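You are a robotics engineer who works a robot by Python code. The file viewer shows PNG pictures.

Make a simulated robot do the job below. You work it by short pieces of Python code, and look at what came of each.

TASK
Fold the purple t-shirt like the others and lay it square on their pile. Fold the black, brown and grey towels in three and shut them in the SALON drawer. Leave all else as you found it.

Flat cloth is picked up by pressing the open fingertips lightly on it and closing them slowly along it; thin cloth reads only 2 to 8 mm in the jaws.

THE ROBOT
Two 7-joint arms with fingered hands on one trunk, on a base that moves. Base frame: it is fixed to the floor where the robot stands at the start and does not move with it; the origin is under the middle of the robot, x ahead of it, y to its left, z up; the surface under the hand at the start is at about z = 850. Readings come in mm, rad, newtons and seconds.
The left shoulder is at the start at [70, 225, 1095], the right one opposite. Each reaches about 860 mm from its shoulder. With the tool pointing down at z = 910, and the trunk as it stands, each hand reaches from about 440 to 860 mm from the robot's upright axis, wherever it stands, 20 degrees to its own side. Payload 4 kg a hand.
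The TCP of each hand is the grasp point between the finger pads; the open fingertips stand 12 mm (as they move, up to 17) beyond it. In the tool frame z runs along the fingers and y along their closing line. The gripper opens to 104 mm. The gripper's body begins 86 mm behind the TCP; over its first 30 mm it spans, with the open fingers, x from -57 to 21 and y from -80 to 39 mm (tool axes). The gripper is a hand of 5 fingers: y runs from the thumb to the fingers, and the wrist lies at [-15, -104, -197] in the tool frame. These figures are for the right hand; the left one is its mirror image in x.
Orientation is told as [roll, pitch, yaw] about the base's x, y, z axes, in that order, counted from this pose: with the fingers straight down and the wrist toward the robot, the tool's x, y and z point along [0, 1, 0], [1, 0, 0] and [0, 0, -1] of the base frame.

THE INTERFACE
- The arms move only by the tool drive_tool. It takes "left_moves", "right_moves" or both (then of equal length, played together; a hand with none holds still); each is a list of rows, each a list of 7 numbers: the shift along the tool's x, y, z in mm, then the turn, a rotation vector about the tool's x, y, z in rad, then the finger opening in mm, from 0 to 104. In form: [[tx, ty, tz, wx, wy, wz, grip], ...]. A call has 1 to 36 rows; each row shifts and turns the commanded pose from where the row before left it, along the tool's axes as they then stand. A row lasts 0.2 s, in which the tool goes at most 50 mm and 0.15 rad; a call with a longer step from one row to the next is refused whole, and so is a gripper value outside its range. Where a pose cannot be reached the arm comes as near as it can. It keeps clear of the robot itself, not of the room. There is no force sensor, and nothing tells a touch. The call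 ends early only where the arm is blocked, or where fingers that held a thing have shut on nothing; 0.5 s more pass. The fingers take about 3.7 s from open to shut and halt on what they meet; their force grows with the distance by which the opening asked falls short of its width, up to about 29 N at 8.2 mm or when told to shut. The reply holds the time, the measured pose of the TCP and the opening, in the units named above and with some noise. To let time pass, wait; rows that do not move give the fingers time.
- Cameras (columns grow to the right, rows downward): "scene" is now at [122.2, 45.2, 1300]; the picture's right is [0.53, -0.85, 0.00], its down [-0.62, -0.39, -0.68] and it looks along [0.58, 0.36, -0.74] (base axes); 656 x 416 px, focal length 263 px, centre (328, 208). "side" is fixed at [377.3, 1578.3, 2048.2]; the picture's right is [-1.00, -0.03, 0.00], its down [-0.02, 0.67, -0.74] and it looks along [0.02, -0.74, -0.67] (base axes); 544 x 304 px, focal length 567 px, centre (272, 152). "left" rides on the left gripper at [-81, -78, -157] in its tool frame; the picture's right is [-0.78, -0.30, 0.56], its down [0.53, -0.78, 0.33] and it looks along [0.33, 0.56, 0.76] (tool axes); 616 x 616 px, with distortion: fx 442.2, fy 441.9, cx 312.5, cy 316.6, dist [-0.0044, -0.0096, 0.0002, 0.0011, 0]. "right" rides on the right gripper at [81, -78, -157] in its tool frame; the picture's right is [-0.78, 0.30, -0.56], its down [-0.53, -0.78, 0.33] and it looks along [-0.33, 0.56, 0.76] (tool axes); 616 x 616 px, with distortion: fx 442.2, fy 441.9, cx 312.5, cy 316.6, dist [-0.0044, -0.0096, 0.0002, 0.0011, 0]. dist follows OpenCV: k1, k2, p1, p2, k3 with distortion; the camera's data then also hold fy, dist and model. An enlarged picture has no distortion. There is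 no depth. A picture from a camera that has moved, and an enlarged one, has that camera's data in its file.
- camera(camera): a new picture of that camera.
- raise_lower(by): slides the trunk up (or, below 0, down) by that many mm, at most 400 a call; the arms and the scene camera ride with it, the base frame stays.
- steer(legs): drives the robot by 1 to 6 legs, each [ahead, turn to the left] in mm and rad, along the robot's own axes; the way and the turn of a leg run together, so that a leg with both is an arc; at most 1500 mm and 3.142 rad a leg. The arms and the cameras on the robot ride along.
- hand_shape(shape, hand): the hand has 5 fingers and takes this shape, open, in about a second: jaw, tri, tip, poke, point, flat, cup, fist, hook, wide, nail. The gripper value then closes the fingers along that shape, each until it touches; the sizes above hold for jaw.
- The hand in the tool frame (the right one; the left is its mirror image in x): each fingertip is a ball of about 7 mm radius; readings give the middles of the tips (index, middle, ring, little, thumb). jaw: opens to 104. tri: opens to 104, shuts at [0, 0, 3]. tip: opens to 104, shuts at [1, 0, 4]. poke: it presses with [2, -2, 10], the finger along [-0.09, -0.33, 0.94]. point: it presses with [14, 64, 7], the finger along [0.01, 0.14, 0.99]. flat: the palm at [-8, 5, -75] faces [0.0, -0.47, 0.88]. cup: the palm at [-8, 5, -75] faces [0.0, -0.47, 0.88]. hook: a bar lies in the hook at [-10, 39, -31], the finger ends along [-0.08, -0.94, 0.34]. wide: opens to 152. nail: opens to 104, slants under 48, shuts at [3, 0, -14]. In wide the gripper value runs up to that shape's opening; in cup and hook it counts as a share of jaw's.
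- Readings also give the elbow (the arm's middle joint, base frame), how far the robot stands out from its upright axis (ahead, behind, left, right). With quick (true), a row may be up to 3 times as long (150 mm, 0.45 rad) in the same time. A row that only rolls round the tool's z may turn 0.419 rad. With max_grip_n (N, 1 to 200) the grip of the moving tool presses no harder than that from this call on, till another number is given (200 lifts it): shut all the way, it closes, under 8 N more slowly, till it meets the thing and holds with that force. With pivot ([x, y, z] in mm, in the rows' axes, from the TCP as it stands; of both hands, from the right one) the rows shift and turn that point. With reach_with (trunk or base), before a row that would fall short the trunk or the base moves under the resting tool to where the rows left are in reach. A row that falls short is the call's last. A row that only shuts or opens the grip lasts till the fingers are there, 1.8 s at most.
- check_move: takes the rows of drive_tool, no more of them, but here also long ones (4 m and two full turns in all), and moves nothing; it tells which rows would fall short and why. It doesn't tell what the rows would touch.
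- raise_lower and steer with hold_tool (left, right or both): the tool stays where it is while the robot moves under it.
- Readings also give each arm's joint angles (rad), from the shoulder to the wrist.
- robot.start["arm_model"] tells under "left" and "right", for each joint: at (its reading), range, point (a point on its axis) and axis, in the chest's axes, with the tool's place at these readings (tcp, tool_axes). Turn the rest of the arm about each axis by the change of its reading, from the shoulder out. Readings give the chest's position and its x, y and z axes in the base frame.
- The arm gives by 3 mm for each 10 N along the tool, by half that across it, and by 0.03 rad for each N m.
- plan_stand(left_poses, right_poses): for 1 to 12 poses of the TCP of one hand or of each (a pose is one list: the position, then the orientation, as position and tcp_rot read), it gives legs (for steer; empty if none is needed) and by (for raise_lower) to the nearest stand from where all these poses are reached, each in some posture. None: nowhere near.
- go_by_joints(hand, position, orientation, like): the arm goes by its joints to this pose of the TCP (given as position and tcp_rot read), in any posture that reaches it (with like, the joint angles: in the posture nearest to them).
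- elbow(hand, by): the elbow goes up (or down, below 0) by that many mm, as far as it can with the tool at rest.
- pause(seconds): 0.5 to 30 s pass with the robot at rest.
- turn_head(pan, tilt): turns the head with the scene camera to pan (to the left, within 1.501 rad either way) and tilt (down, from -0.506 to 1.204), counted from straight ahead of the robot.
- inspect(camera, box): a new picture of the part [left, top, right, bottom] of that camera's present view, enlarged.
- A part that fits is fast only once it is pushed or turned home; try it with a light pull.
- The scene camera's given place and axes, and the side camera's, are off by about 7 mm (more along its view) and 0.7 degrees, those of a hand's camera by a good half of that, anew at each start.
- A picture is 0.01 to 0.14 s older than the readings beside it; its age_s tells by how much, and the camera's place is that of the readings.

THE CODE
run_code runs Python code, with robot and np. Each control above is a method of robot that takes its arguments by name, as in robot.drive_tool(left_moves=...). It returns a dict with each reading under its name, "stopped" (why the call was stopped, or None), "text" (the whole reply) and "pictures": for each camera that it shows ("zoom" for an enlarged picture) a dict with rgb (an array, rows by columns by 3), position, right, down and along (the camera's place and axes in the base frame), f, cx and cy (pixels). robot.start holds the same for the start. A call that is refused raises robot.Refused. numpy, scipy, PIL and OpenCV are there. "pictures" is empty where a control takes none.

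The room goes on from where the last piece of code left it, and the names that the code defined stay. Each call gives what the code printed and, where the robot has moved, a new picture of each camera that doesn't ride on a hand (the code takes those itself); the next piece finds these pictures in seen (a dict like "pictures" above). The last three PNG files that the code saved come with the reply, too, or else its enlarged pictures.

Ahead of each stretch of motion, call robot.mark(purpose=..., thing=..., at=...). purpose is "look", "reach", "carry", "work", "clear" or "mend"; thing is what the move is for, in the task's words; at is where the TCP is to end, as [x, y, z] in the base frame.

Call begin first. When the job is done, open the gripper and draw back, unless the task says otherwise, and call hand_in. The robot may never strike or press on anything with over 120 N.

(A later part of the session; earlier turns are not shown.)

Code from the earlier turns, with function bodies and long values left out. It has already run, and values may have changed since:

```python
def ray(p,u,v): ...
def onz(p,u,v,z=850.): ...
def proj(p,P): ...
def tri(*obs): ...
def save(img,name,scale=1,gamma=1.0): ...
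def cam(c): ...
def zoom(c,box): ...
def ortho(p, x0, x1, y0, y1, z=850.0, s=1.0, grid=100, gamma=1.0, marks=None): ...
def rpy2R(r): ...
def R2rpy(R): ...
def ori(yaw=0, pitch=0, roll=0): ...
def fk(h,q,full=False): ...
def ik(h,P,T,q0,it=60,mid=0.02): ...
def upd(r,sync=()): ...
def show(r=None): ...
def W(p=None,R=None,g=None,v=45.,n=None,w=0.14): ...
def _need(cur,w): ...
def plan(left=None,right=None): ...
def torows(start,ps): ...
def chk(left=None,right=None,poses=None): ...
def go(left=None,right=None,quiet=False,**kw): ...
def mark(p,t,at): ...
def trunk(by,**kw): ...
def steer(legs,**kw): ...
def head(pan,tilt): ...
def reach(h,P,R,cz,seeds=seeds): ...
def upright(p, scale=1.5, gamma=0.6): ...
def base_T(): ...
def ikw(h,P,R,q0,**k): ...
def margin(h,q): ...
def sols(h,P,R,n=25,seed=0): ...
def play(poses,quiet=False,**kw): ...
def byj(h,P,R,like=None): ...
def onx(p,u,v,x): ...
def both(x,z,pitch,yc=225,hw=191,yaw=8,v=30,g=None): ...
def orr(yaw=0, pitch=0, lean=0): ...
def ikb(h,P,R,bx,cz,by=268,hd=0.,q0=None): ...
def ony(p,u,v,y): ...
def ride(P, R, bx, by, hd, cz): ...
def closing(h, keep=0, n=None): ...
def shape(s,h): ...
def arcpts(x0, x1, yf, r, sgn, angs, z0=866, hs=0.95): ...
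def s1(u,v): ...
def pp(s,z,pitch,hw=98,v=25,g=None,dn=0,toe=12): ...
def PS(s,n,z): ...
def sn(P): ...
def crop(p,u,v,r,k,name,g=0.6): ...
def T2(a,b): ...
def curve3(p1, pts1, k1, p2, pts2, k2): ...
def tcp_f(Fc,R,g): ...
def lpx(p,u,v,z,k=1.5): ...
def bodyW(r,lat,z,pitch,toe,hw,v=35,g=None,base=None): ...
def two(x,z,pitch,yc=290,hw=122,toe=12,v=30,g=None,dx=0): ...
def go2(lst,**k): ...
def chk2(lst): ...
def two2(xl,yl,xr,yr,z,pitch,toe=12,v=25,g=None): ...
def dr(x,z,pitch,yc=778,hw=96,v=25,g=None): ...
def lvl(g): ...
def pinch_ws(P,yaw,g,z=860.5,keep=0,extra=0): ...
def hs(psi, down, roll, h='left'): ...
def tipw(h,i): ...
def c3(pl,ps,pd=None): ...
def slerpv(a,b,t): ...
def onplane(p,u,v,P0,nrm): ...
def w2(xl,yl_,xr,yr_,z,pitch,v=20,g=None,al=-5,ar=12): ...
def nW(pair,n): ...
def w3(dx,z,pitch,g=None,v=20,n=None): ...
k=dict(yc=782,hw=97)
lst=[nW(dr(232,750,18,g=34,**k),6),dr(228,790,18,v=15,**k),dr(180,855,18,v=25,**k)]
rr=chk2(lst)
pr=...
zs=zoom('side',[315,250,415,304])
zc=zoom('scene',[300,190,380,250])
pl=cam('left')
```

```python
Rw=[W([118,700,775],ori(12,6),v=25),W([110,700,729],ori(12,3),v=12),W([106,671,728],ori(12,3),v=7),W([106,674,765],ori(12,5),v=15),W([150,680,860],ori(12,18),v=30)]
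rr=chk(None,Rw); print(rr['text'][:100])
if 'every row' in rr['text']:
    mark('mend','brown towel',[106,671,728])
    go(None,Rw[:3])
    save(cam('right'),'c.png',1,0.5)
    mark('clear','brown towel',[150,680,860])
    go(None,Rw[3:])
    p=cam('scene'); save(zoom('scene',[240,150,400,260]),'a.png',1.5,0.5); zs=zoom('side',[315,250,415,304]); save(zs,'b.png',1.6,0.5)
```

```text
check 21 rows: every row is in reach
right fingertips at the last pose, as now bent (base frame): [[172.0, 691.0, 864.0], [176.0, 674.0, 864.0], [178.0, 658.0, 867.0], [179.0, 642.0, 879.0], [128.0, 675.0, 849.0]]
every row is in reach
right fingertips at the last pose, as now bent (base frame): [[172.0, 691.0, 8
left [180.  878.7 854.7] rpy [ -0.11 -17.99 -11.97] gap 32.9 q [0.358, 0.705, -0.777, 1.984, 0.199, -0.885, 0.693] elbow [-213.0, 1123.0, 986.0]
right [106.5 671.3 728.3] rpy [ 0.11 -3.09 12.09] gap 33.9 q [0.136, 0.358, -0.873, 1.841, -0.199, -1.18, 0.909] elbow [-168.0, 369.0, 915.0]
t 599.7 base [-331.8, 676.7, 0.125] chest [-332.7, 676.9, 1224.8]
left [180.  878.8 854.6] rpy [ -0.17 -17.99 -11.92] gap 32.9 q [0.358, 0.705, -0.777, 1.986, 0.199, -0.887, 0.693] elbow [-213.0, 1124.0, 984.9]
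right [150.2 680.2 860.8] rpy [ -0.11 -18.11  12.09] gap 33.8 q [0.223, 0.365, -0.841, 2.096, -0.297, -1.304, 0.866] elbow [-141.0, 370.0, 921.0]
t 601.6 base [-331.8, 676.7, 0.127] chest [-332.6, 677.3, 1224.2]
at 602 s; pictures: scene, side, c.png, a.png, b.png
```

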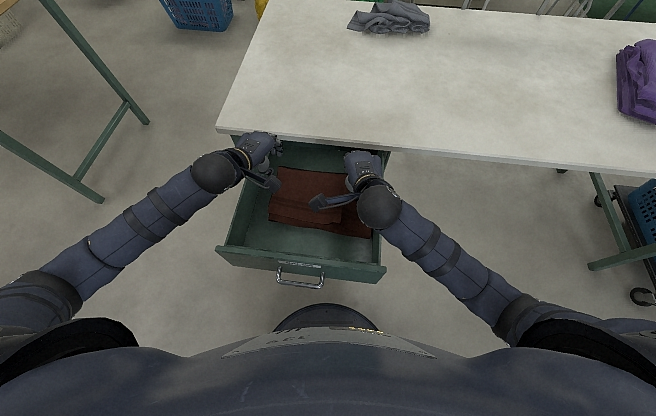

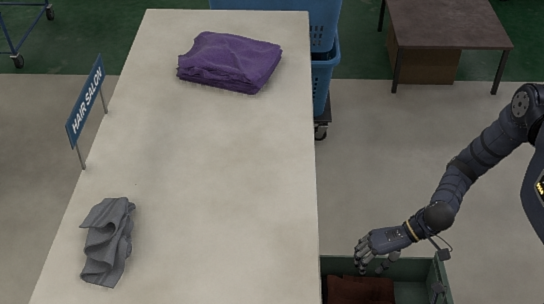

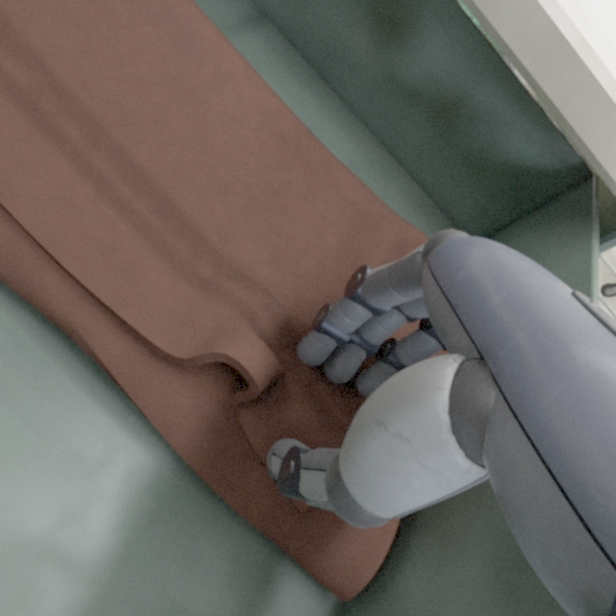

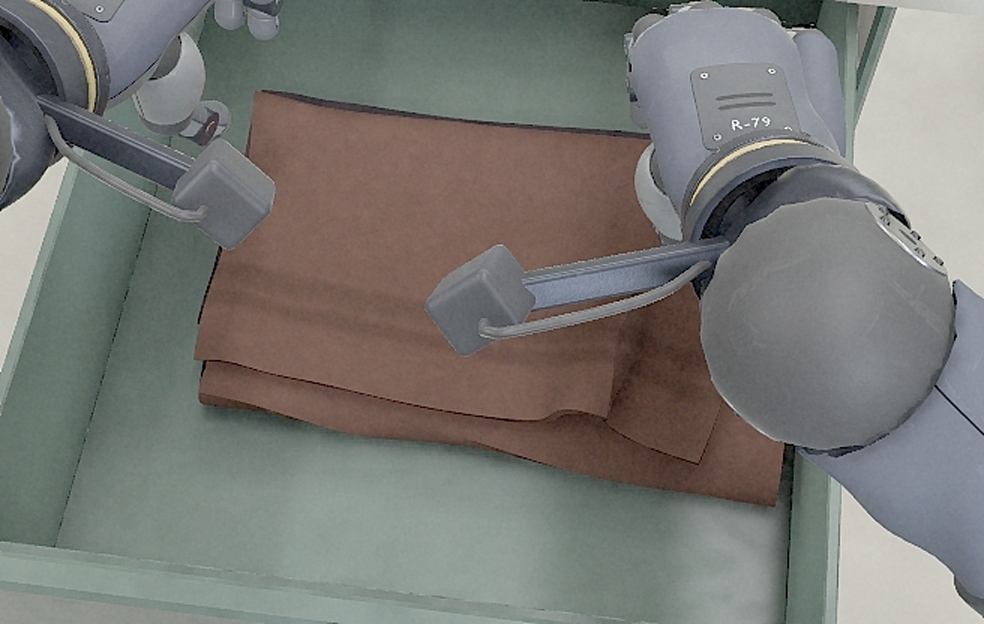

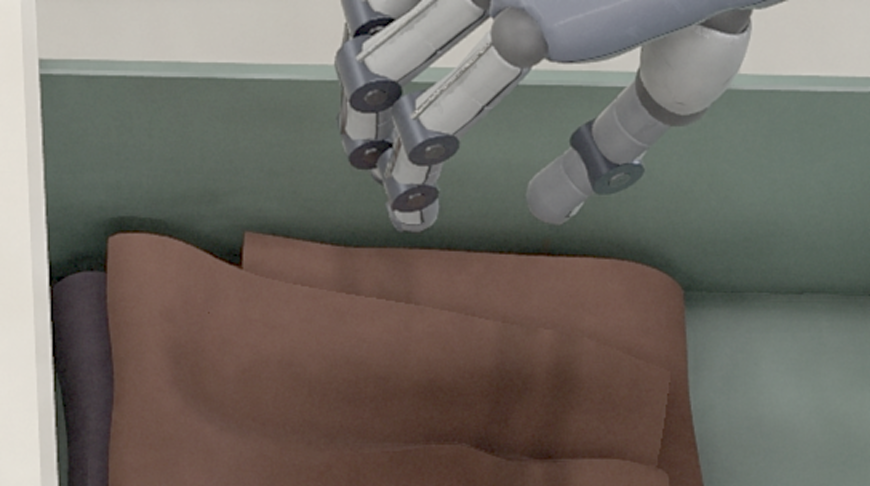

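```python
Lw=[W([150,868,775],ori(-12,6),v=25),W([145,866,727],ori(-12,3),v=12),W([148,889,725],ori(-12,3),v=7),W([148,889,720],v=5)]
Rw=[W([112,690,780],ori(12,6),v=25),W([106,694,731],ori(12,3),v=12),W([100,665,730],ori(12,3),v=6)]
rr=chk(Lw,None); print(rr['text'][:100])
if 'every row' in rr['text']:
    mark('mend','brown towel',[148,889,720])
    go(Lw,None)
    rr=chk(None,Rw); print(rr['text'][:100])
    go(None,Rw[:1])
    pr=cam('right'); save(pr,'c.png',1.5,0.5); save(zoom('scene',[240,150,400,260]),'a.png',1.5,0.5); zs=zoom('side',[315,250,415,304]); save(zs,'b.png',1.6,0.5)
```

```text
check 14 rows: every row is in reach
left fingertips at the last pose, as now bent (base frame): [[171.0, 878.0, 717.0], [174.0, 895.0, 717.0], [178.0, 912.0, 721.0], [182.0, 926.0, 733.0], [124.0, 894.0, 715.0]]
every row is in reach
left fingertips at the last pose, as now bent (base frame): [[171.0, 878.0, 71
left [148.6 887.6 723.4] rpy [ -0.17  -3.5  -12.09] gap 35.1 q [0.342, 0.634, -0.895, 1.693, 0.278, -0.82, 0.62] elbow [-211.0, 1103.0, 970.0]
right [149.6 679.6 860. ] rpy [ -0.11 -18.11  12.09] gap 33.8 q [0.222, 0.365, -0.843, 2.091, -0.298, -1.299, 0.867] elbow [-141.0, 370.0, 922.0]
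t 604.6 base [-331.8, 676.7, 0.125] chest [-333.6, 676.4, 1224.9]
check 14 rows: every row is in reach
right fingertips at the last pose, as now bent (base frame): [[122.0, 676.0, 727.0], [126.0, 659.0, 727.0], [129.0, 644.0, 731.0], [134.0, 628.0, 743.0], [76.0, 660.0, 726.0]]
every row is in reach
right fingertips at the last pose, as now bent (base frame): [[122.0, 676.0, 7
left [148.7 887.6 723.6] rpy [ -0.11  -3.5  -11.97] gap 34.6 q [0.342, 0.634, -0.895, 1.695, 0.278, -0.822, 0.62] elbow [-211.0, 1103.0, 970.0]
right [111.5 689.9 780.3] rpy [ 0.29 -6.3  12.03] gap 33.8 q [0.169, 0.319, -0.876, 1.95, -0.229, -1.297, 0.883] elbow [-159.0, 382.0, 913.0]
t 606.0 base [-331.8, 676.7, 0.125] chest [-333.5, 676.4, 1224.7]
at 606 s; pictures: scene, side, c.png, a.png, b.png
```

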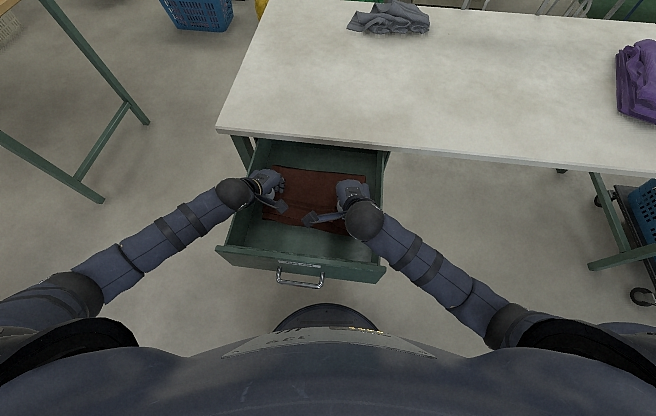

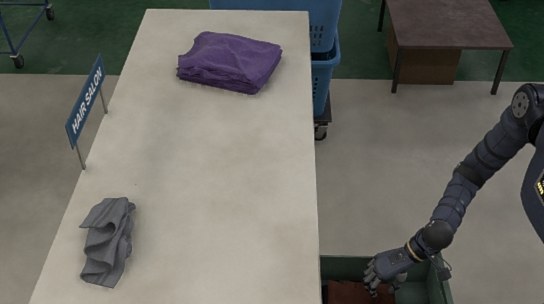

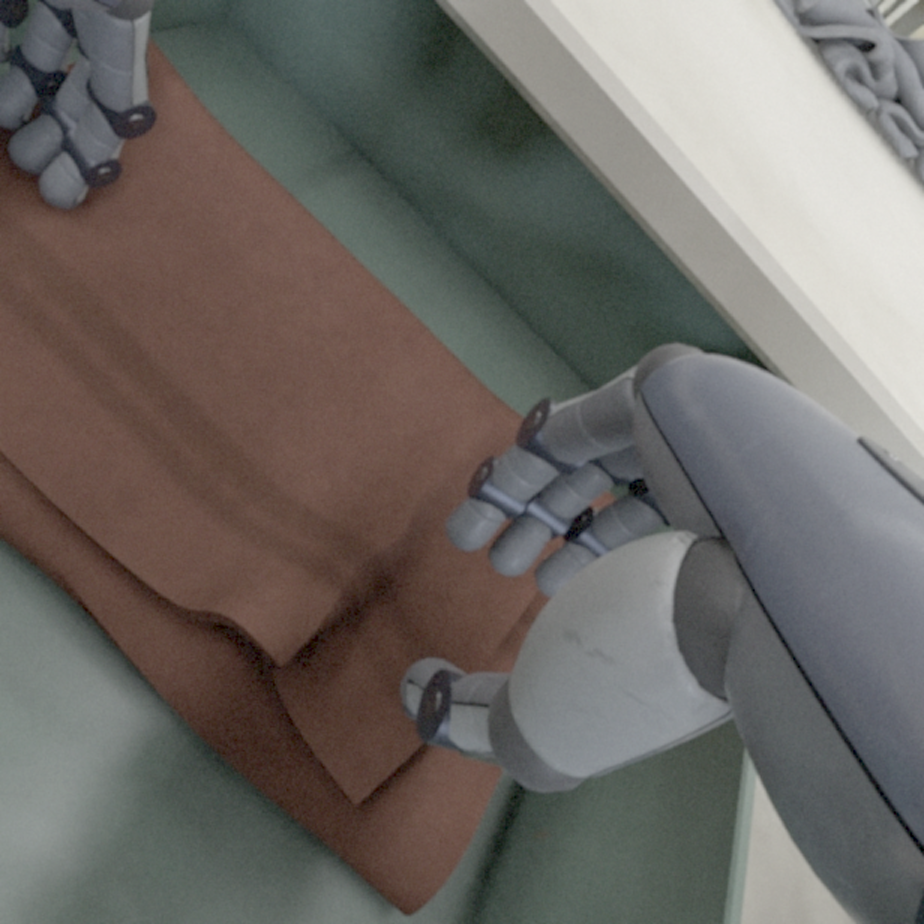

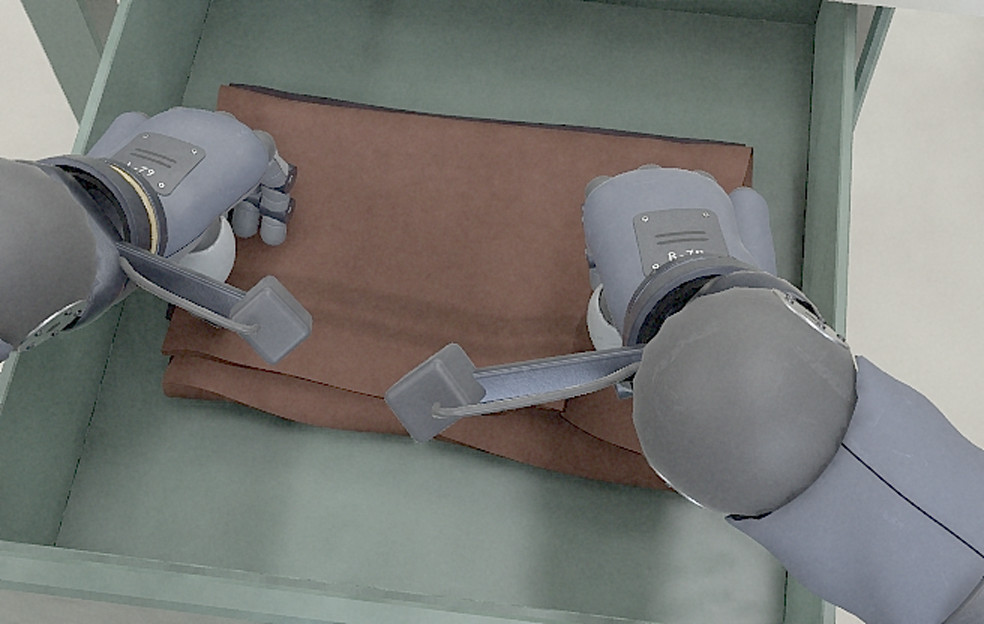

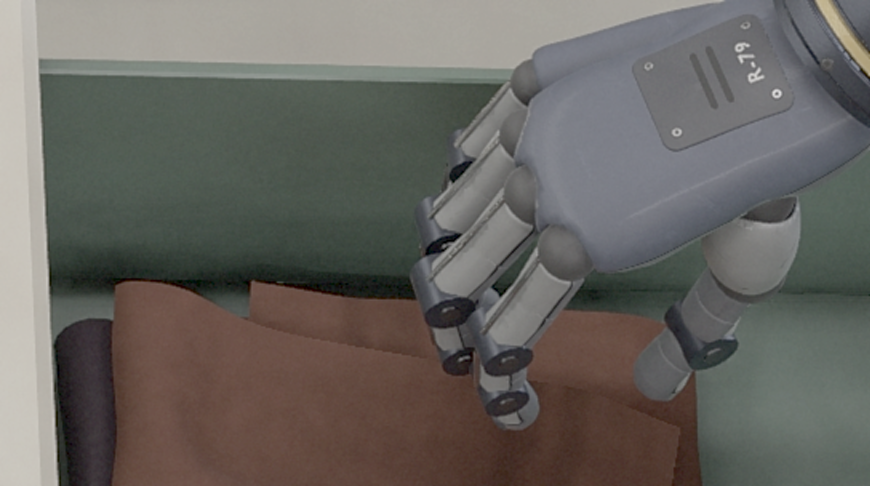

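```python
for q in [(282,667),(357,803),(385,555),(410,913),(520,630)]: print(q,onz(pr,q[0]/1.5,q[1]/1.5,728).round())
Rw=[W([106,692,730],ori(12,3),v=12),W([101,664,729],ori(12,3),v=6)]
mark('mend','brown towel',[101,664,729])
go(None,Rw)
pr=cam('right'); save(pr,'c.png',1.5,0.5); zs=zoom('side',[315,250,415,304]); save(zs,'b.png',1.6,0.5)
```

```text
(282, 667) [ 85. 710. 728.]
(357, 803) [ 67. 667. 728.]
(385, 555) [141. 704. 728.]
(410, 913) [ 51. 636. 728.]
(520, 630) [157. 640. 728.]
left [148.9 887.7 723.6] rpy [ -0.11  -3.5  -11.97] gap 35.2 q [0.342, 0.634, -0.894, 1.695, 0.276, -0.822, 0.62] elbow [-211.0, 1103.0, 970.0]
right [101.2 663.6 729.8] rpy [ 0.11 -3.32 12.09] gap 32.1 q [0.108, 0.372, -0.855, 1.868, -0.206, -1.176, 0.899] elbow [-176.0, 363.0, 915.0]
t 608.5 base [-331.8, 676.7, 0.127] chest [-333.5, 676.5, 1224.7]
at 609 s; pictures: scene, side, c.png, b.png
```

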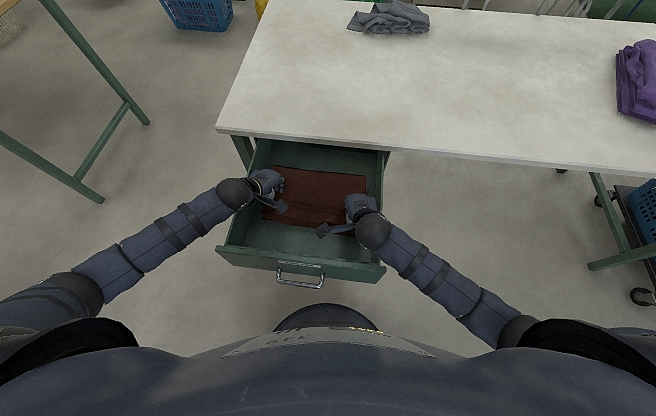

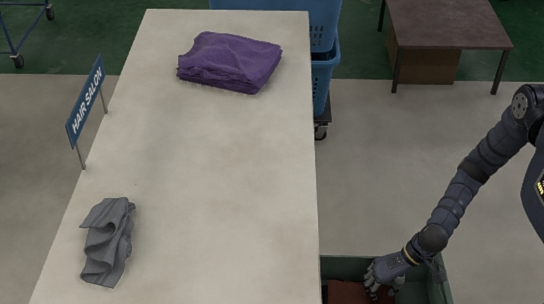

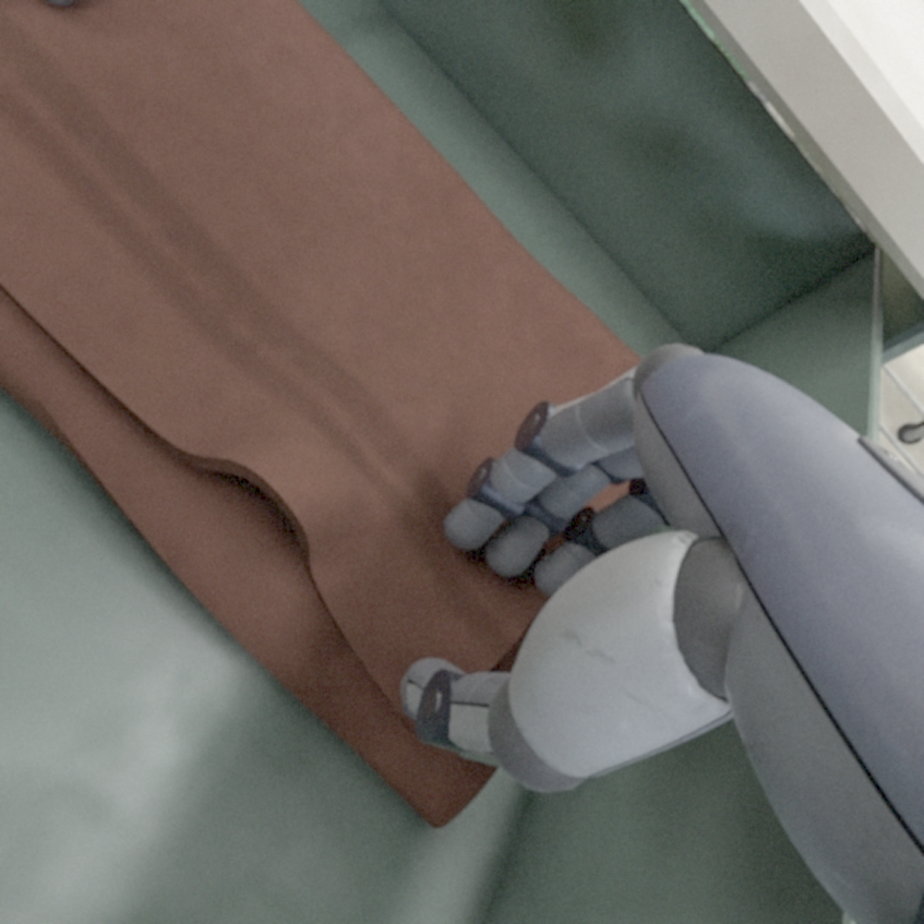

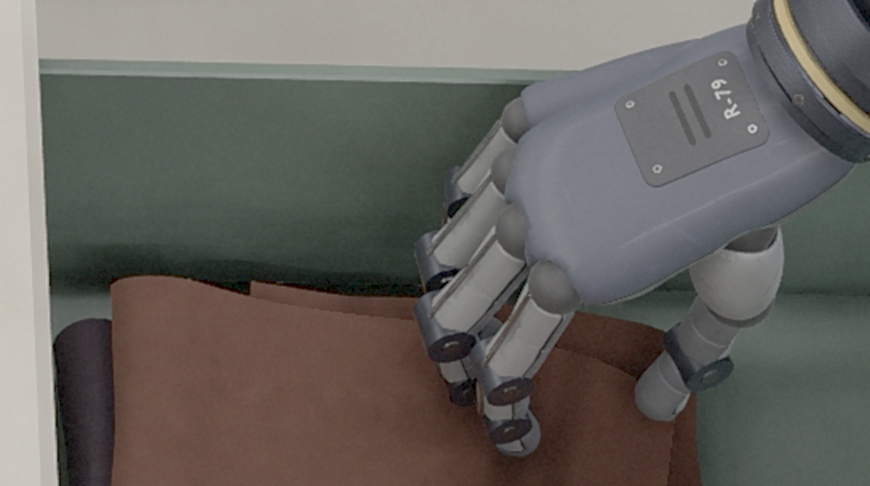

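```python
mark('clear','brown towel',[150,903,985])
lst=[(W([148,886,765],ori(-12,5),v=15),W([103,668,770],ori(12,5),v=15)),(W([150,885,860],ori(-12,16),v=35),W([130,670,860],ori(12,16),v=35)),dr(150,985,26,hw=125,v=35)]
rr=chk2(lst); print(rr['text'][:100])
if 'every row' in rr['text']:
    go2(lst)
    save(zoom('scene',[240,150,400,260]),'a.png',1.5,0.5); zs=zoom('side',[60,185,160,295]); save(zs,'b.png',2.5,0.8); save(zoom('scene',[335,0,445,50]),'c.png',1.6,0.8)
```

```text
check 11 rows: every row is in reach
left fingertips at the last pose, as now bent (base frame): [[171.0, 893.0, 991.0], [175.0, 909.0, 991.0], [177.0, 926.0, 995.0], [177.0, 942.0, 1006.0], [129.0, 908.0, 970.0]]
right fingertips at the last pose, as now bent (base frame): [[172.0, 664.0, 991.0], [175.0, 647.0, 992.0], [177.0, 631.0, 996.0], [177.0, 614.0, 1007.0], [129.0, 648.0, 971.0]]
every row is in reach
left fingertips at the last pose, as now bent (base frame): [[171.0, 893.0, 99
left [149.9 903.9 984.3] rpy [  0.17 -25.78 -11.92] gap 33.8 q [0.389, 0.916, -0.632, 2.321, 0.312, -1.007, 0.775] elbow [-229.0, 1173.0, 1036.0]
right [149.6 652.8 985.3] rpy [ -0.17 -26.01  12.09] gap 33.6 q [0.325, 0.393, -0.752, 2.384, -0.23, -1.518, 0.75] elbow [-109.0, 364.0, 935.0]
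t 611.3 base [-331.8, 676.7, 0.125] chest [-332.5, 677.1, 1224.6]
at 611 s; pictures: scene, side, a.png, b.png, c.png
```

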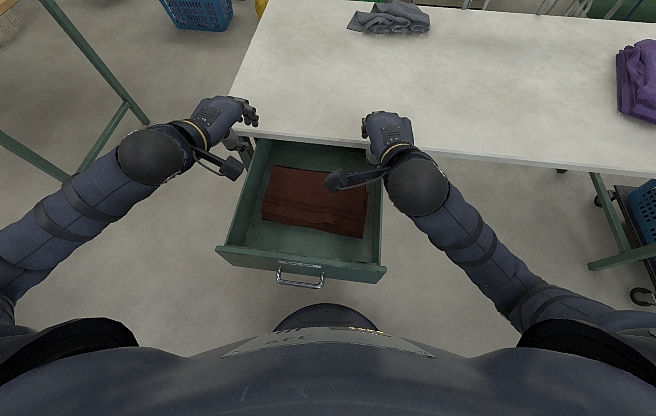

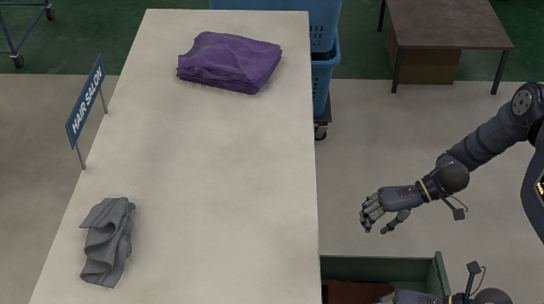

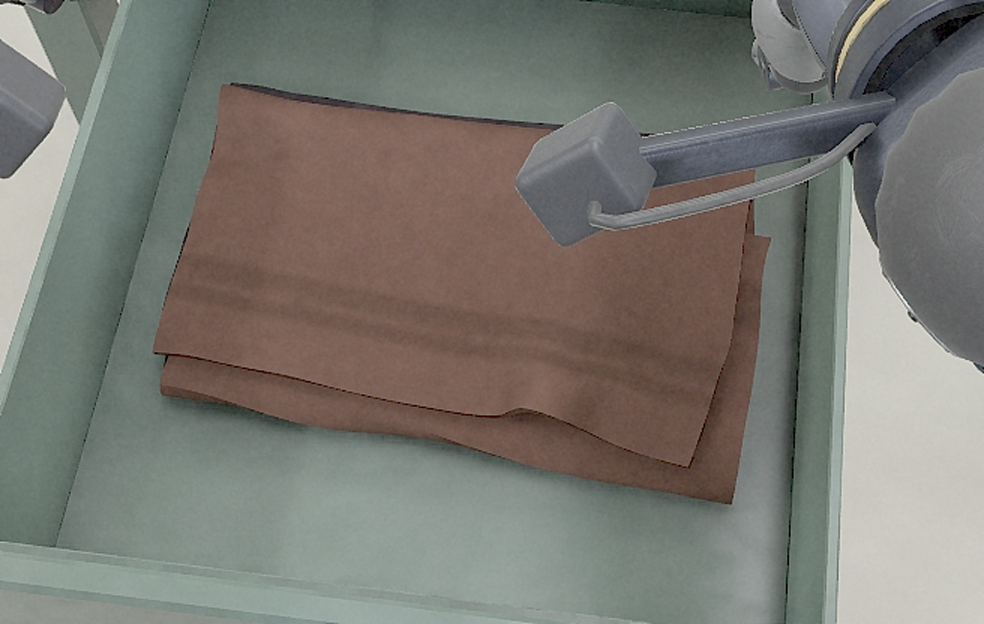

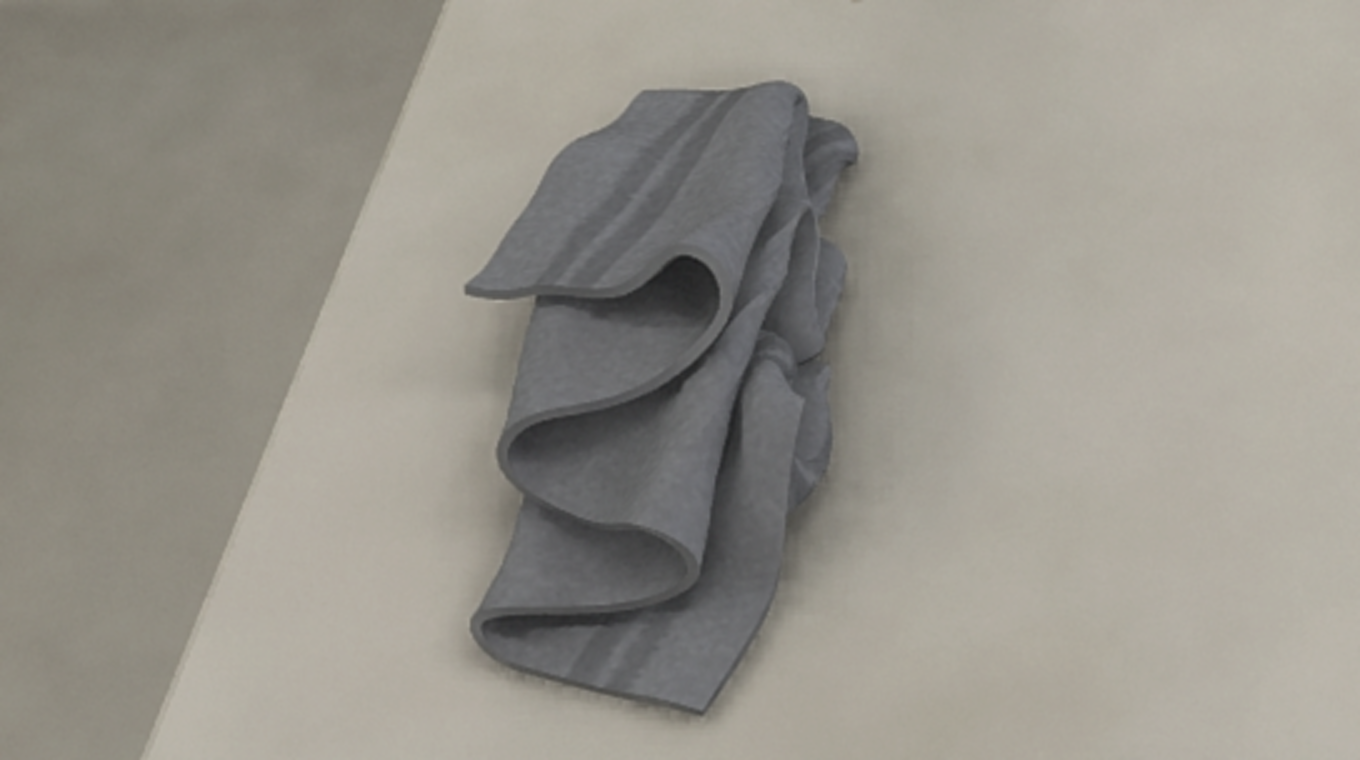

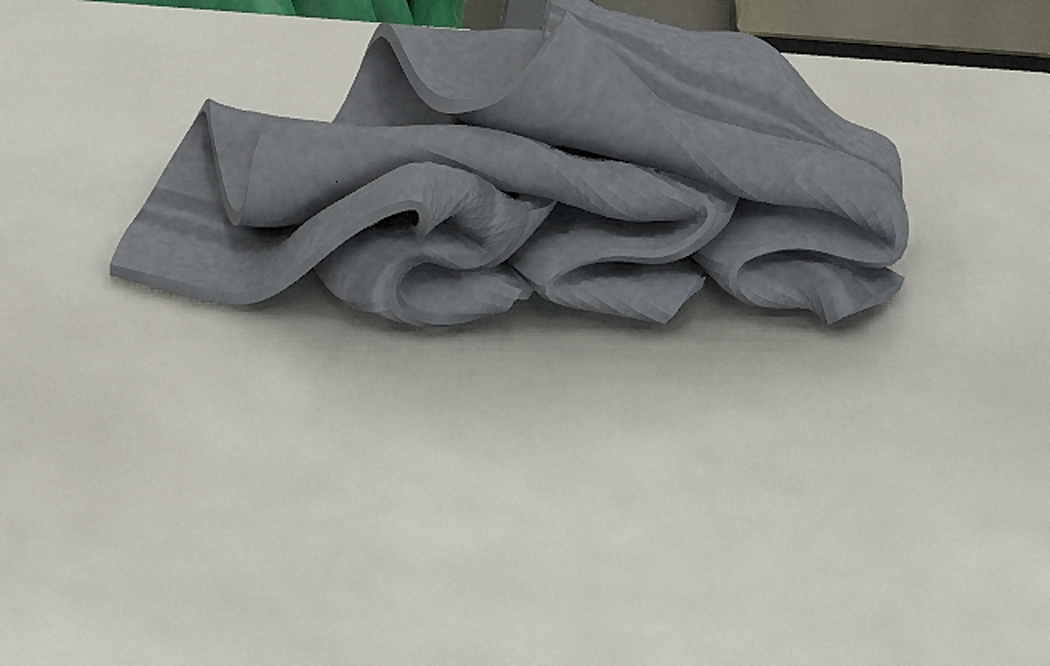

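```python
mark('reach','grey towel',[600,530,985])
r=steer([[0,-1.275],[200,0],[247,1.15],[144,0]]); print(r['stopped'])
head(0,0.92)
p=cam('scene'); zs=zoom('side',[60,185,160,295]); 
uv=proj(p,np.array([840,660,870.])); print(uv)
zc=zoom('scene',[int(uv[0])-55,int(uv[1])-35,int(uv[0])+55,int(uv[1])+35]); save(zc,'a.png',2,0.8); save(zs,'b.png',2.5,0.8)
```

```text
left [595.9 533.3 985. ] rpy [  0.17 -26.13 -19.19] gap 33.8 q [0.386, 0.918, -0.628, 2.32, 0.314, -0.995, 0.771] elbow [252.0, 848.0, 1037.0]
right [565.2 284.  985.1] rpy [ -0.17 -26.07   5.1 ] gap 33.6 q [0.323, 0.394, -0.75, 2.382, -0.229, -1.515, 0.749] elbow [273.0, 29.0, 935.0]
t 620.5 base [89.4, 369.5, 0.003] chest [88.9, 367.6, 1224.6]
None
(array([234.12, 156.62]), np.float64(815.44149))
Traceback (most recent call last):
  File "code217", line 7, in <module>
    zc=zoom('scene',[int(uv[0])-55,int(uv[1])-35,int(uv[0])+55,int(uv[1])+35]); save(zc,'a.png',2,0.8); save(zs,'b.png',2.5,0.8)
                     ~~~^^^^^^^
TypeError: only length-1 arrays can be converted to Python scalars
at 622 s; pictures: scene, side, 847_zoom.png
```

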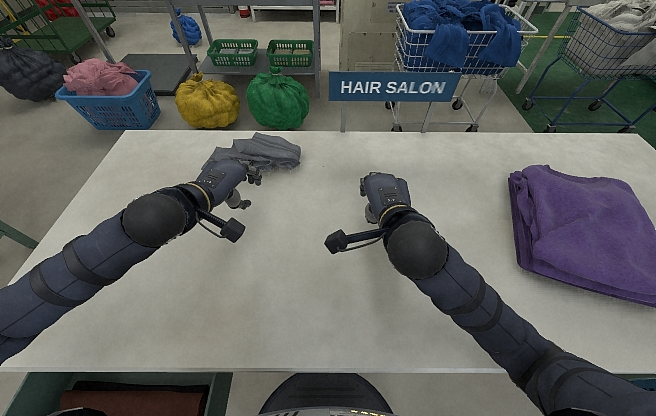

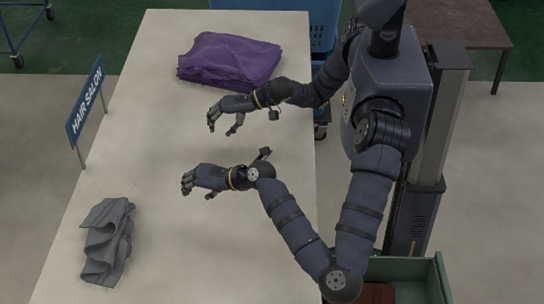

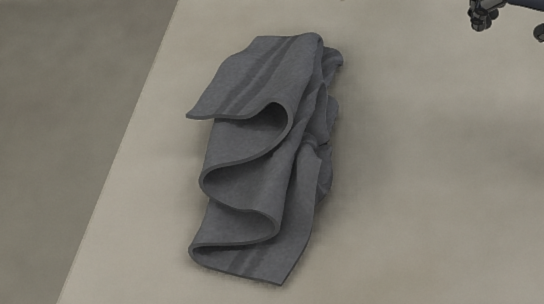

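```python
Lw=[W([690,670,975],ori(-8,16),g=44,v=45),W([775,735,935],ori(0,6),g=48,v=35)]
rr=chk(Lw+[W([830,730,862],ori(0,2))],None); print(rr['text'][:200])
if 'every row' in rr['text']:
    mark('reach','grey towel',[775,735,935])
    go(Lw[:1],None); pl0=cam('left')
    go(Lw[1:],None); pl=cam('left')
    save(pl0,'a.png',1.5,0.7); save(pl,'b.png',1.5,0.7); save(zs,'c.png',2.5,0.8)
```

```text
check 11 rows: every row is in reach
left fingertips at the last pose, as now bent (base frame): [[856.0, 724.0, 858.0], [855.0, 741.0, 858.0], [855.0, 758.0, 862.0], [856.0, 773.0, 874.0], [806.0, 730.0, 857.0]]
every row is in reach
left fingertips at the last pose, as now bent (base frame): [[856.0, 724.0, 858.0], [855.0, 741.0, 858.0], [855.0, 758.0, 862.0], [856.0, 773.0, 874.0], [806.0, 730.0, 857.0]]
left [691.  670.2 974.2] rpy [  0.   -15.99  -8.08] gap 42.6 q [0.595, 0.995, -0.595, 1.892, 0.698, -0.962, 0.557] elbow [278.0, 864.0, 1077.0]
right [566.  284.4 984.8] rpy [ -0.17 -26.01   5.1 ] gap 33.6 q [0.323, 0.394, -0.75, 2.382, -0.229, -1.515, 0.749] elbow [273.0, 29.0, 935.0]
t 623.4 base [89.3, 369.5, 0.003] chest [89.8, 367.9, 1224.6]
left [775.8 734.7 933.9] rpy [-0.23 -5.67 -0.11] gap 46.4 q [0.85, 0.777, -0.675, 1.328, 0.798, -1.03, 0.309] elbow [352.0, 816.0, 1075.0]
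right [565.4 284.5 985.1] rpy [ -0.17 -26.07   5.1 ] gap 33.6 q [0.323, 0.394, -0.75, 2.382, -0.229, -1.515, 0.749] elbow [273.0, 29.0, 935.0]
t 624.8 base [89.3, 369.5, 0.003] chest [89.1, 368.0, 1224.6]
at 625 s; pictures: scene, side, a.png, b.png, c.png
```

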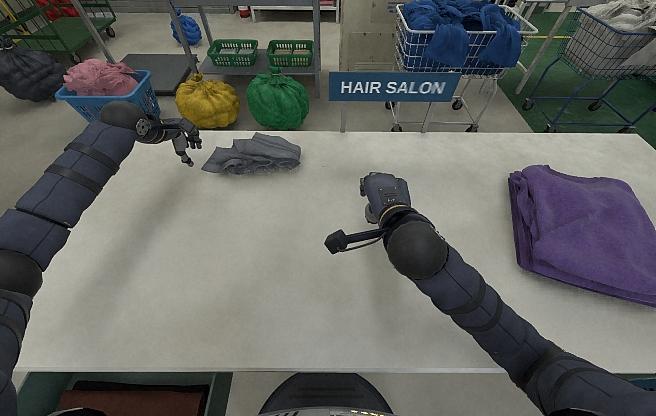

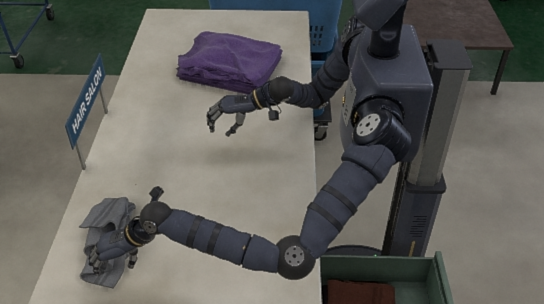

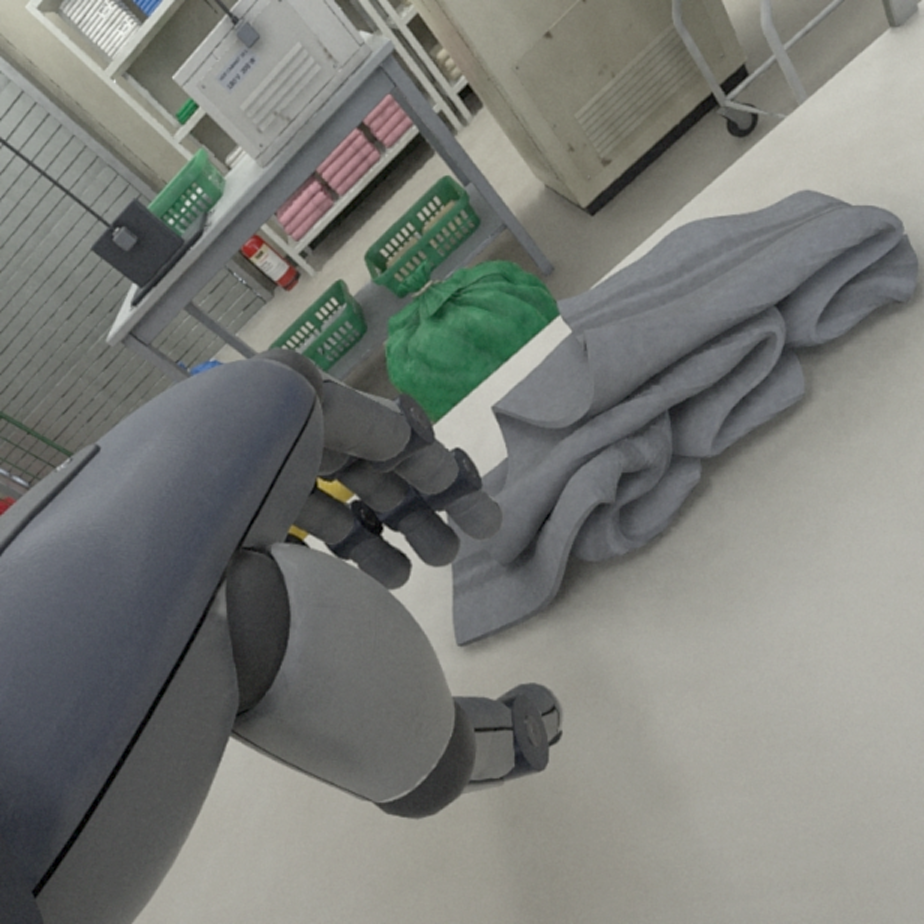

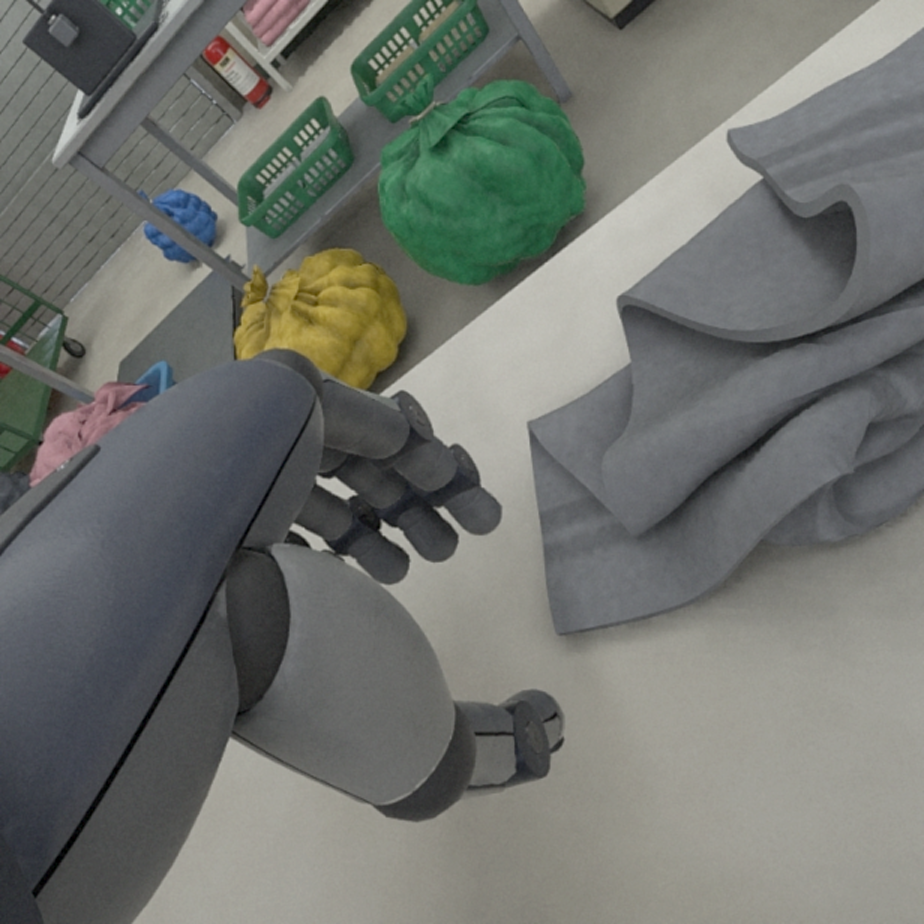

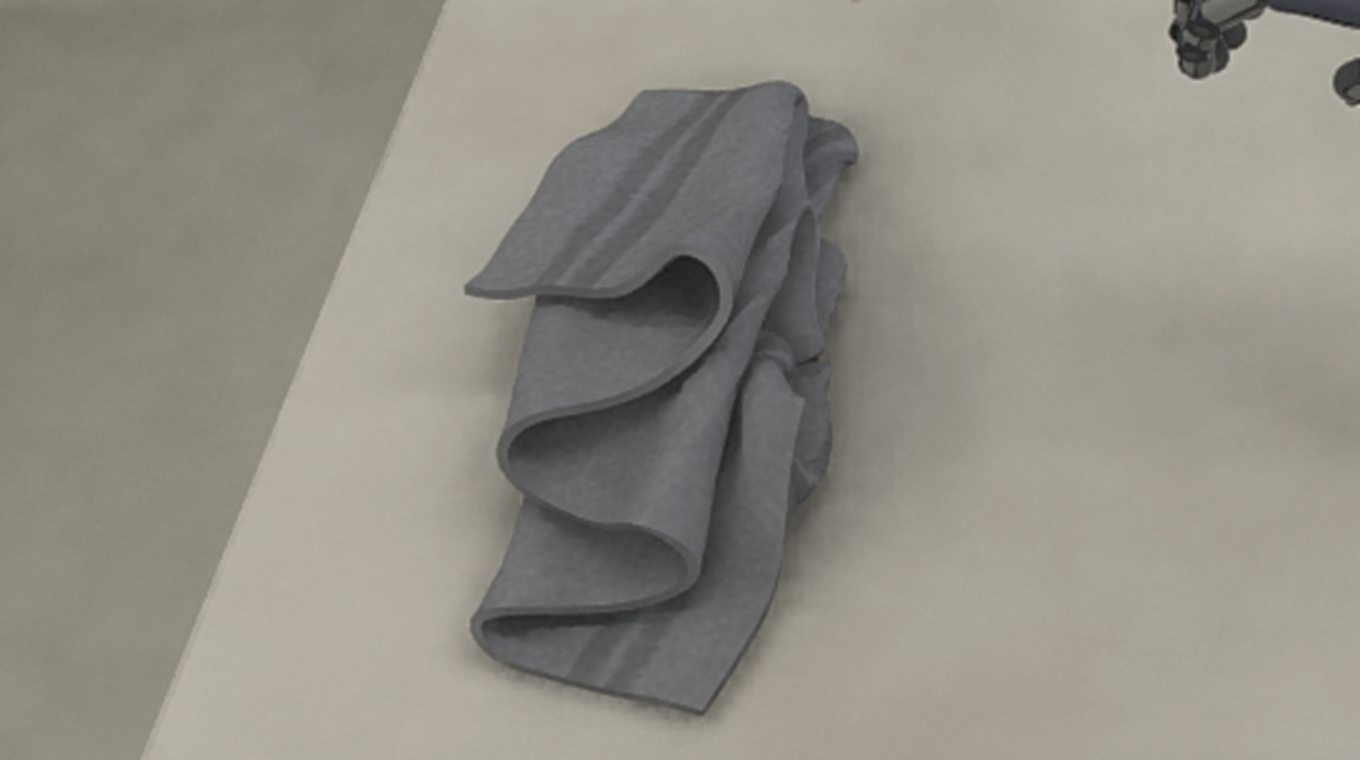

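```python
def t2(a,b): 
    P,e=tri((pl0,a[0]/1.5,a[1]/1.5),(pl,b[0]/1.5,b[1]/1.5)); return P.round(),e
print('C',t2((458,643),(560,633))); print('tip',t2((503,565),(636,535))); print('A',t2((558,302),(729,130))); print('f2',t2((494,410),(618,300)))
for q in [(560,631),(545,540),(533,440),(640,612),(700,594)]: print(q,np.round(lpx(pl,*q,857)))
for q in [(636,535),(603,470),(530,425)]:
  for z in (865,875,885): print(q,z,np.round(lpx(pl,*q,z)))
for q in [(703,710),(600,688),(485,650),(775,595)]: print('side',q,onz(zs,q[0]/2.5,q[1]/2.5,857).round())
for q in [(697,570),(660,600),(570,607),(475,625)]: print('side',q,onz(zs,q[0]/2.5,q[1]/2.5,875).round())
save(zoom('left',[330,250,530,450]),'a.png',1.5,0.7)
```

```text
C (array([792., 747., 852.]), [0.9, 0.9])
tip (array([805., 700., 866.]), [1.2, 1.2])
A (array([913., 591., 902.]), [1.3, 1.3])
f2 (array([886., 659., 891.]), [0.9, 0.9])
(560, 631) [795. 747. 857.]
(545, 540) [835. 739. 857.]
(533, 440) [886. 727. 857.]
(640, 612) [786. 714. 857.]
(700, 594) [781. 692. 857.]
(636, 535) 865 [810. 701. 865.]
(636, 535) 875 [804. 699. 875.]
(636, 535) 885 [798. 697. 885.]
(603, 470) 865 [843. 702. 865.]
(603, 470) 875 [836. 699. 875.]
(603, 470) 885 [829. 697. 885.]
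(530, 425) 865 [887. 723. 865.]
(530, 425) 875 [878. 720. 875.]
(530, 425) 885 [869. 717. 885.]
side (703, 710) [793. 764. 857.]
side (600, 688) [833. 756. 857.]
side (485, 650) [879. 741. 857.]
side (775, 595) [779. 714. 857.]
side (697, 570) [803. 717. 875.]
side (660, 600) [814. 730. 875.]
side (570, 607) [846. 734. 875.]
side (475, 625) [878. 743. 875.]
at 625 s; pictures: a.png
```

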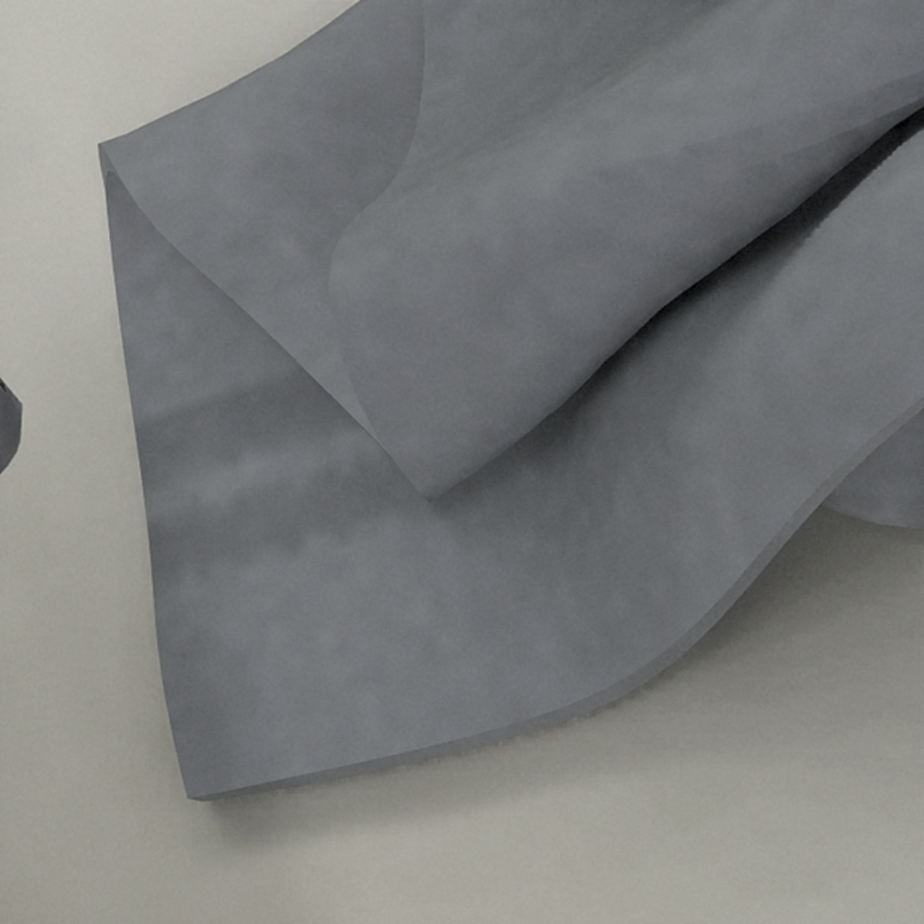

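```python
zc=zoom('scene',[195,135,275,185]); save(zc,'a.png',2,0.7)
zl=zoom('left',[400,230,616,446]); save(zl,'b.png',1.5,0.7)
zr=cam('right'); save(zr,'c.png',1.5,0.7)
```

```text
at 625 s; pictures: a.png, b.png, c.png
```

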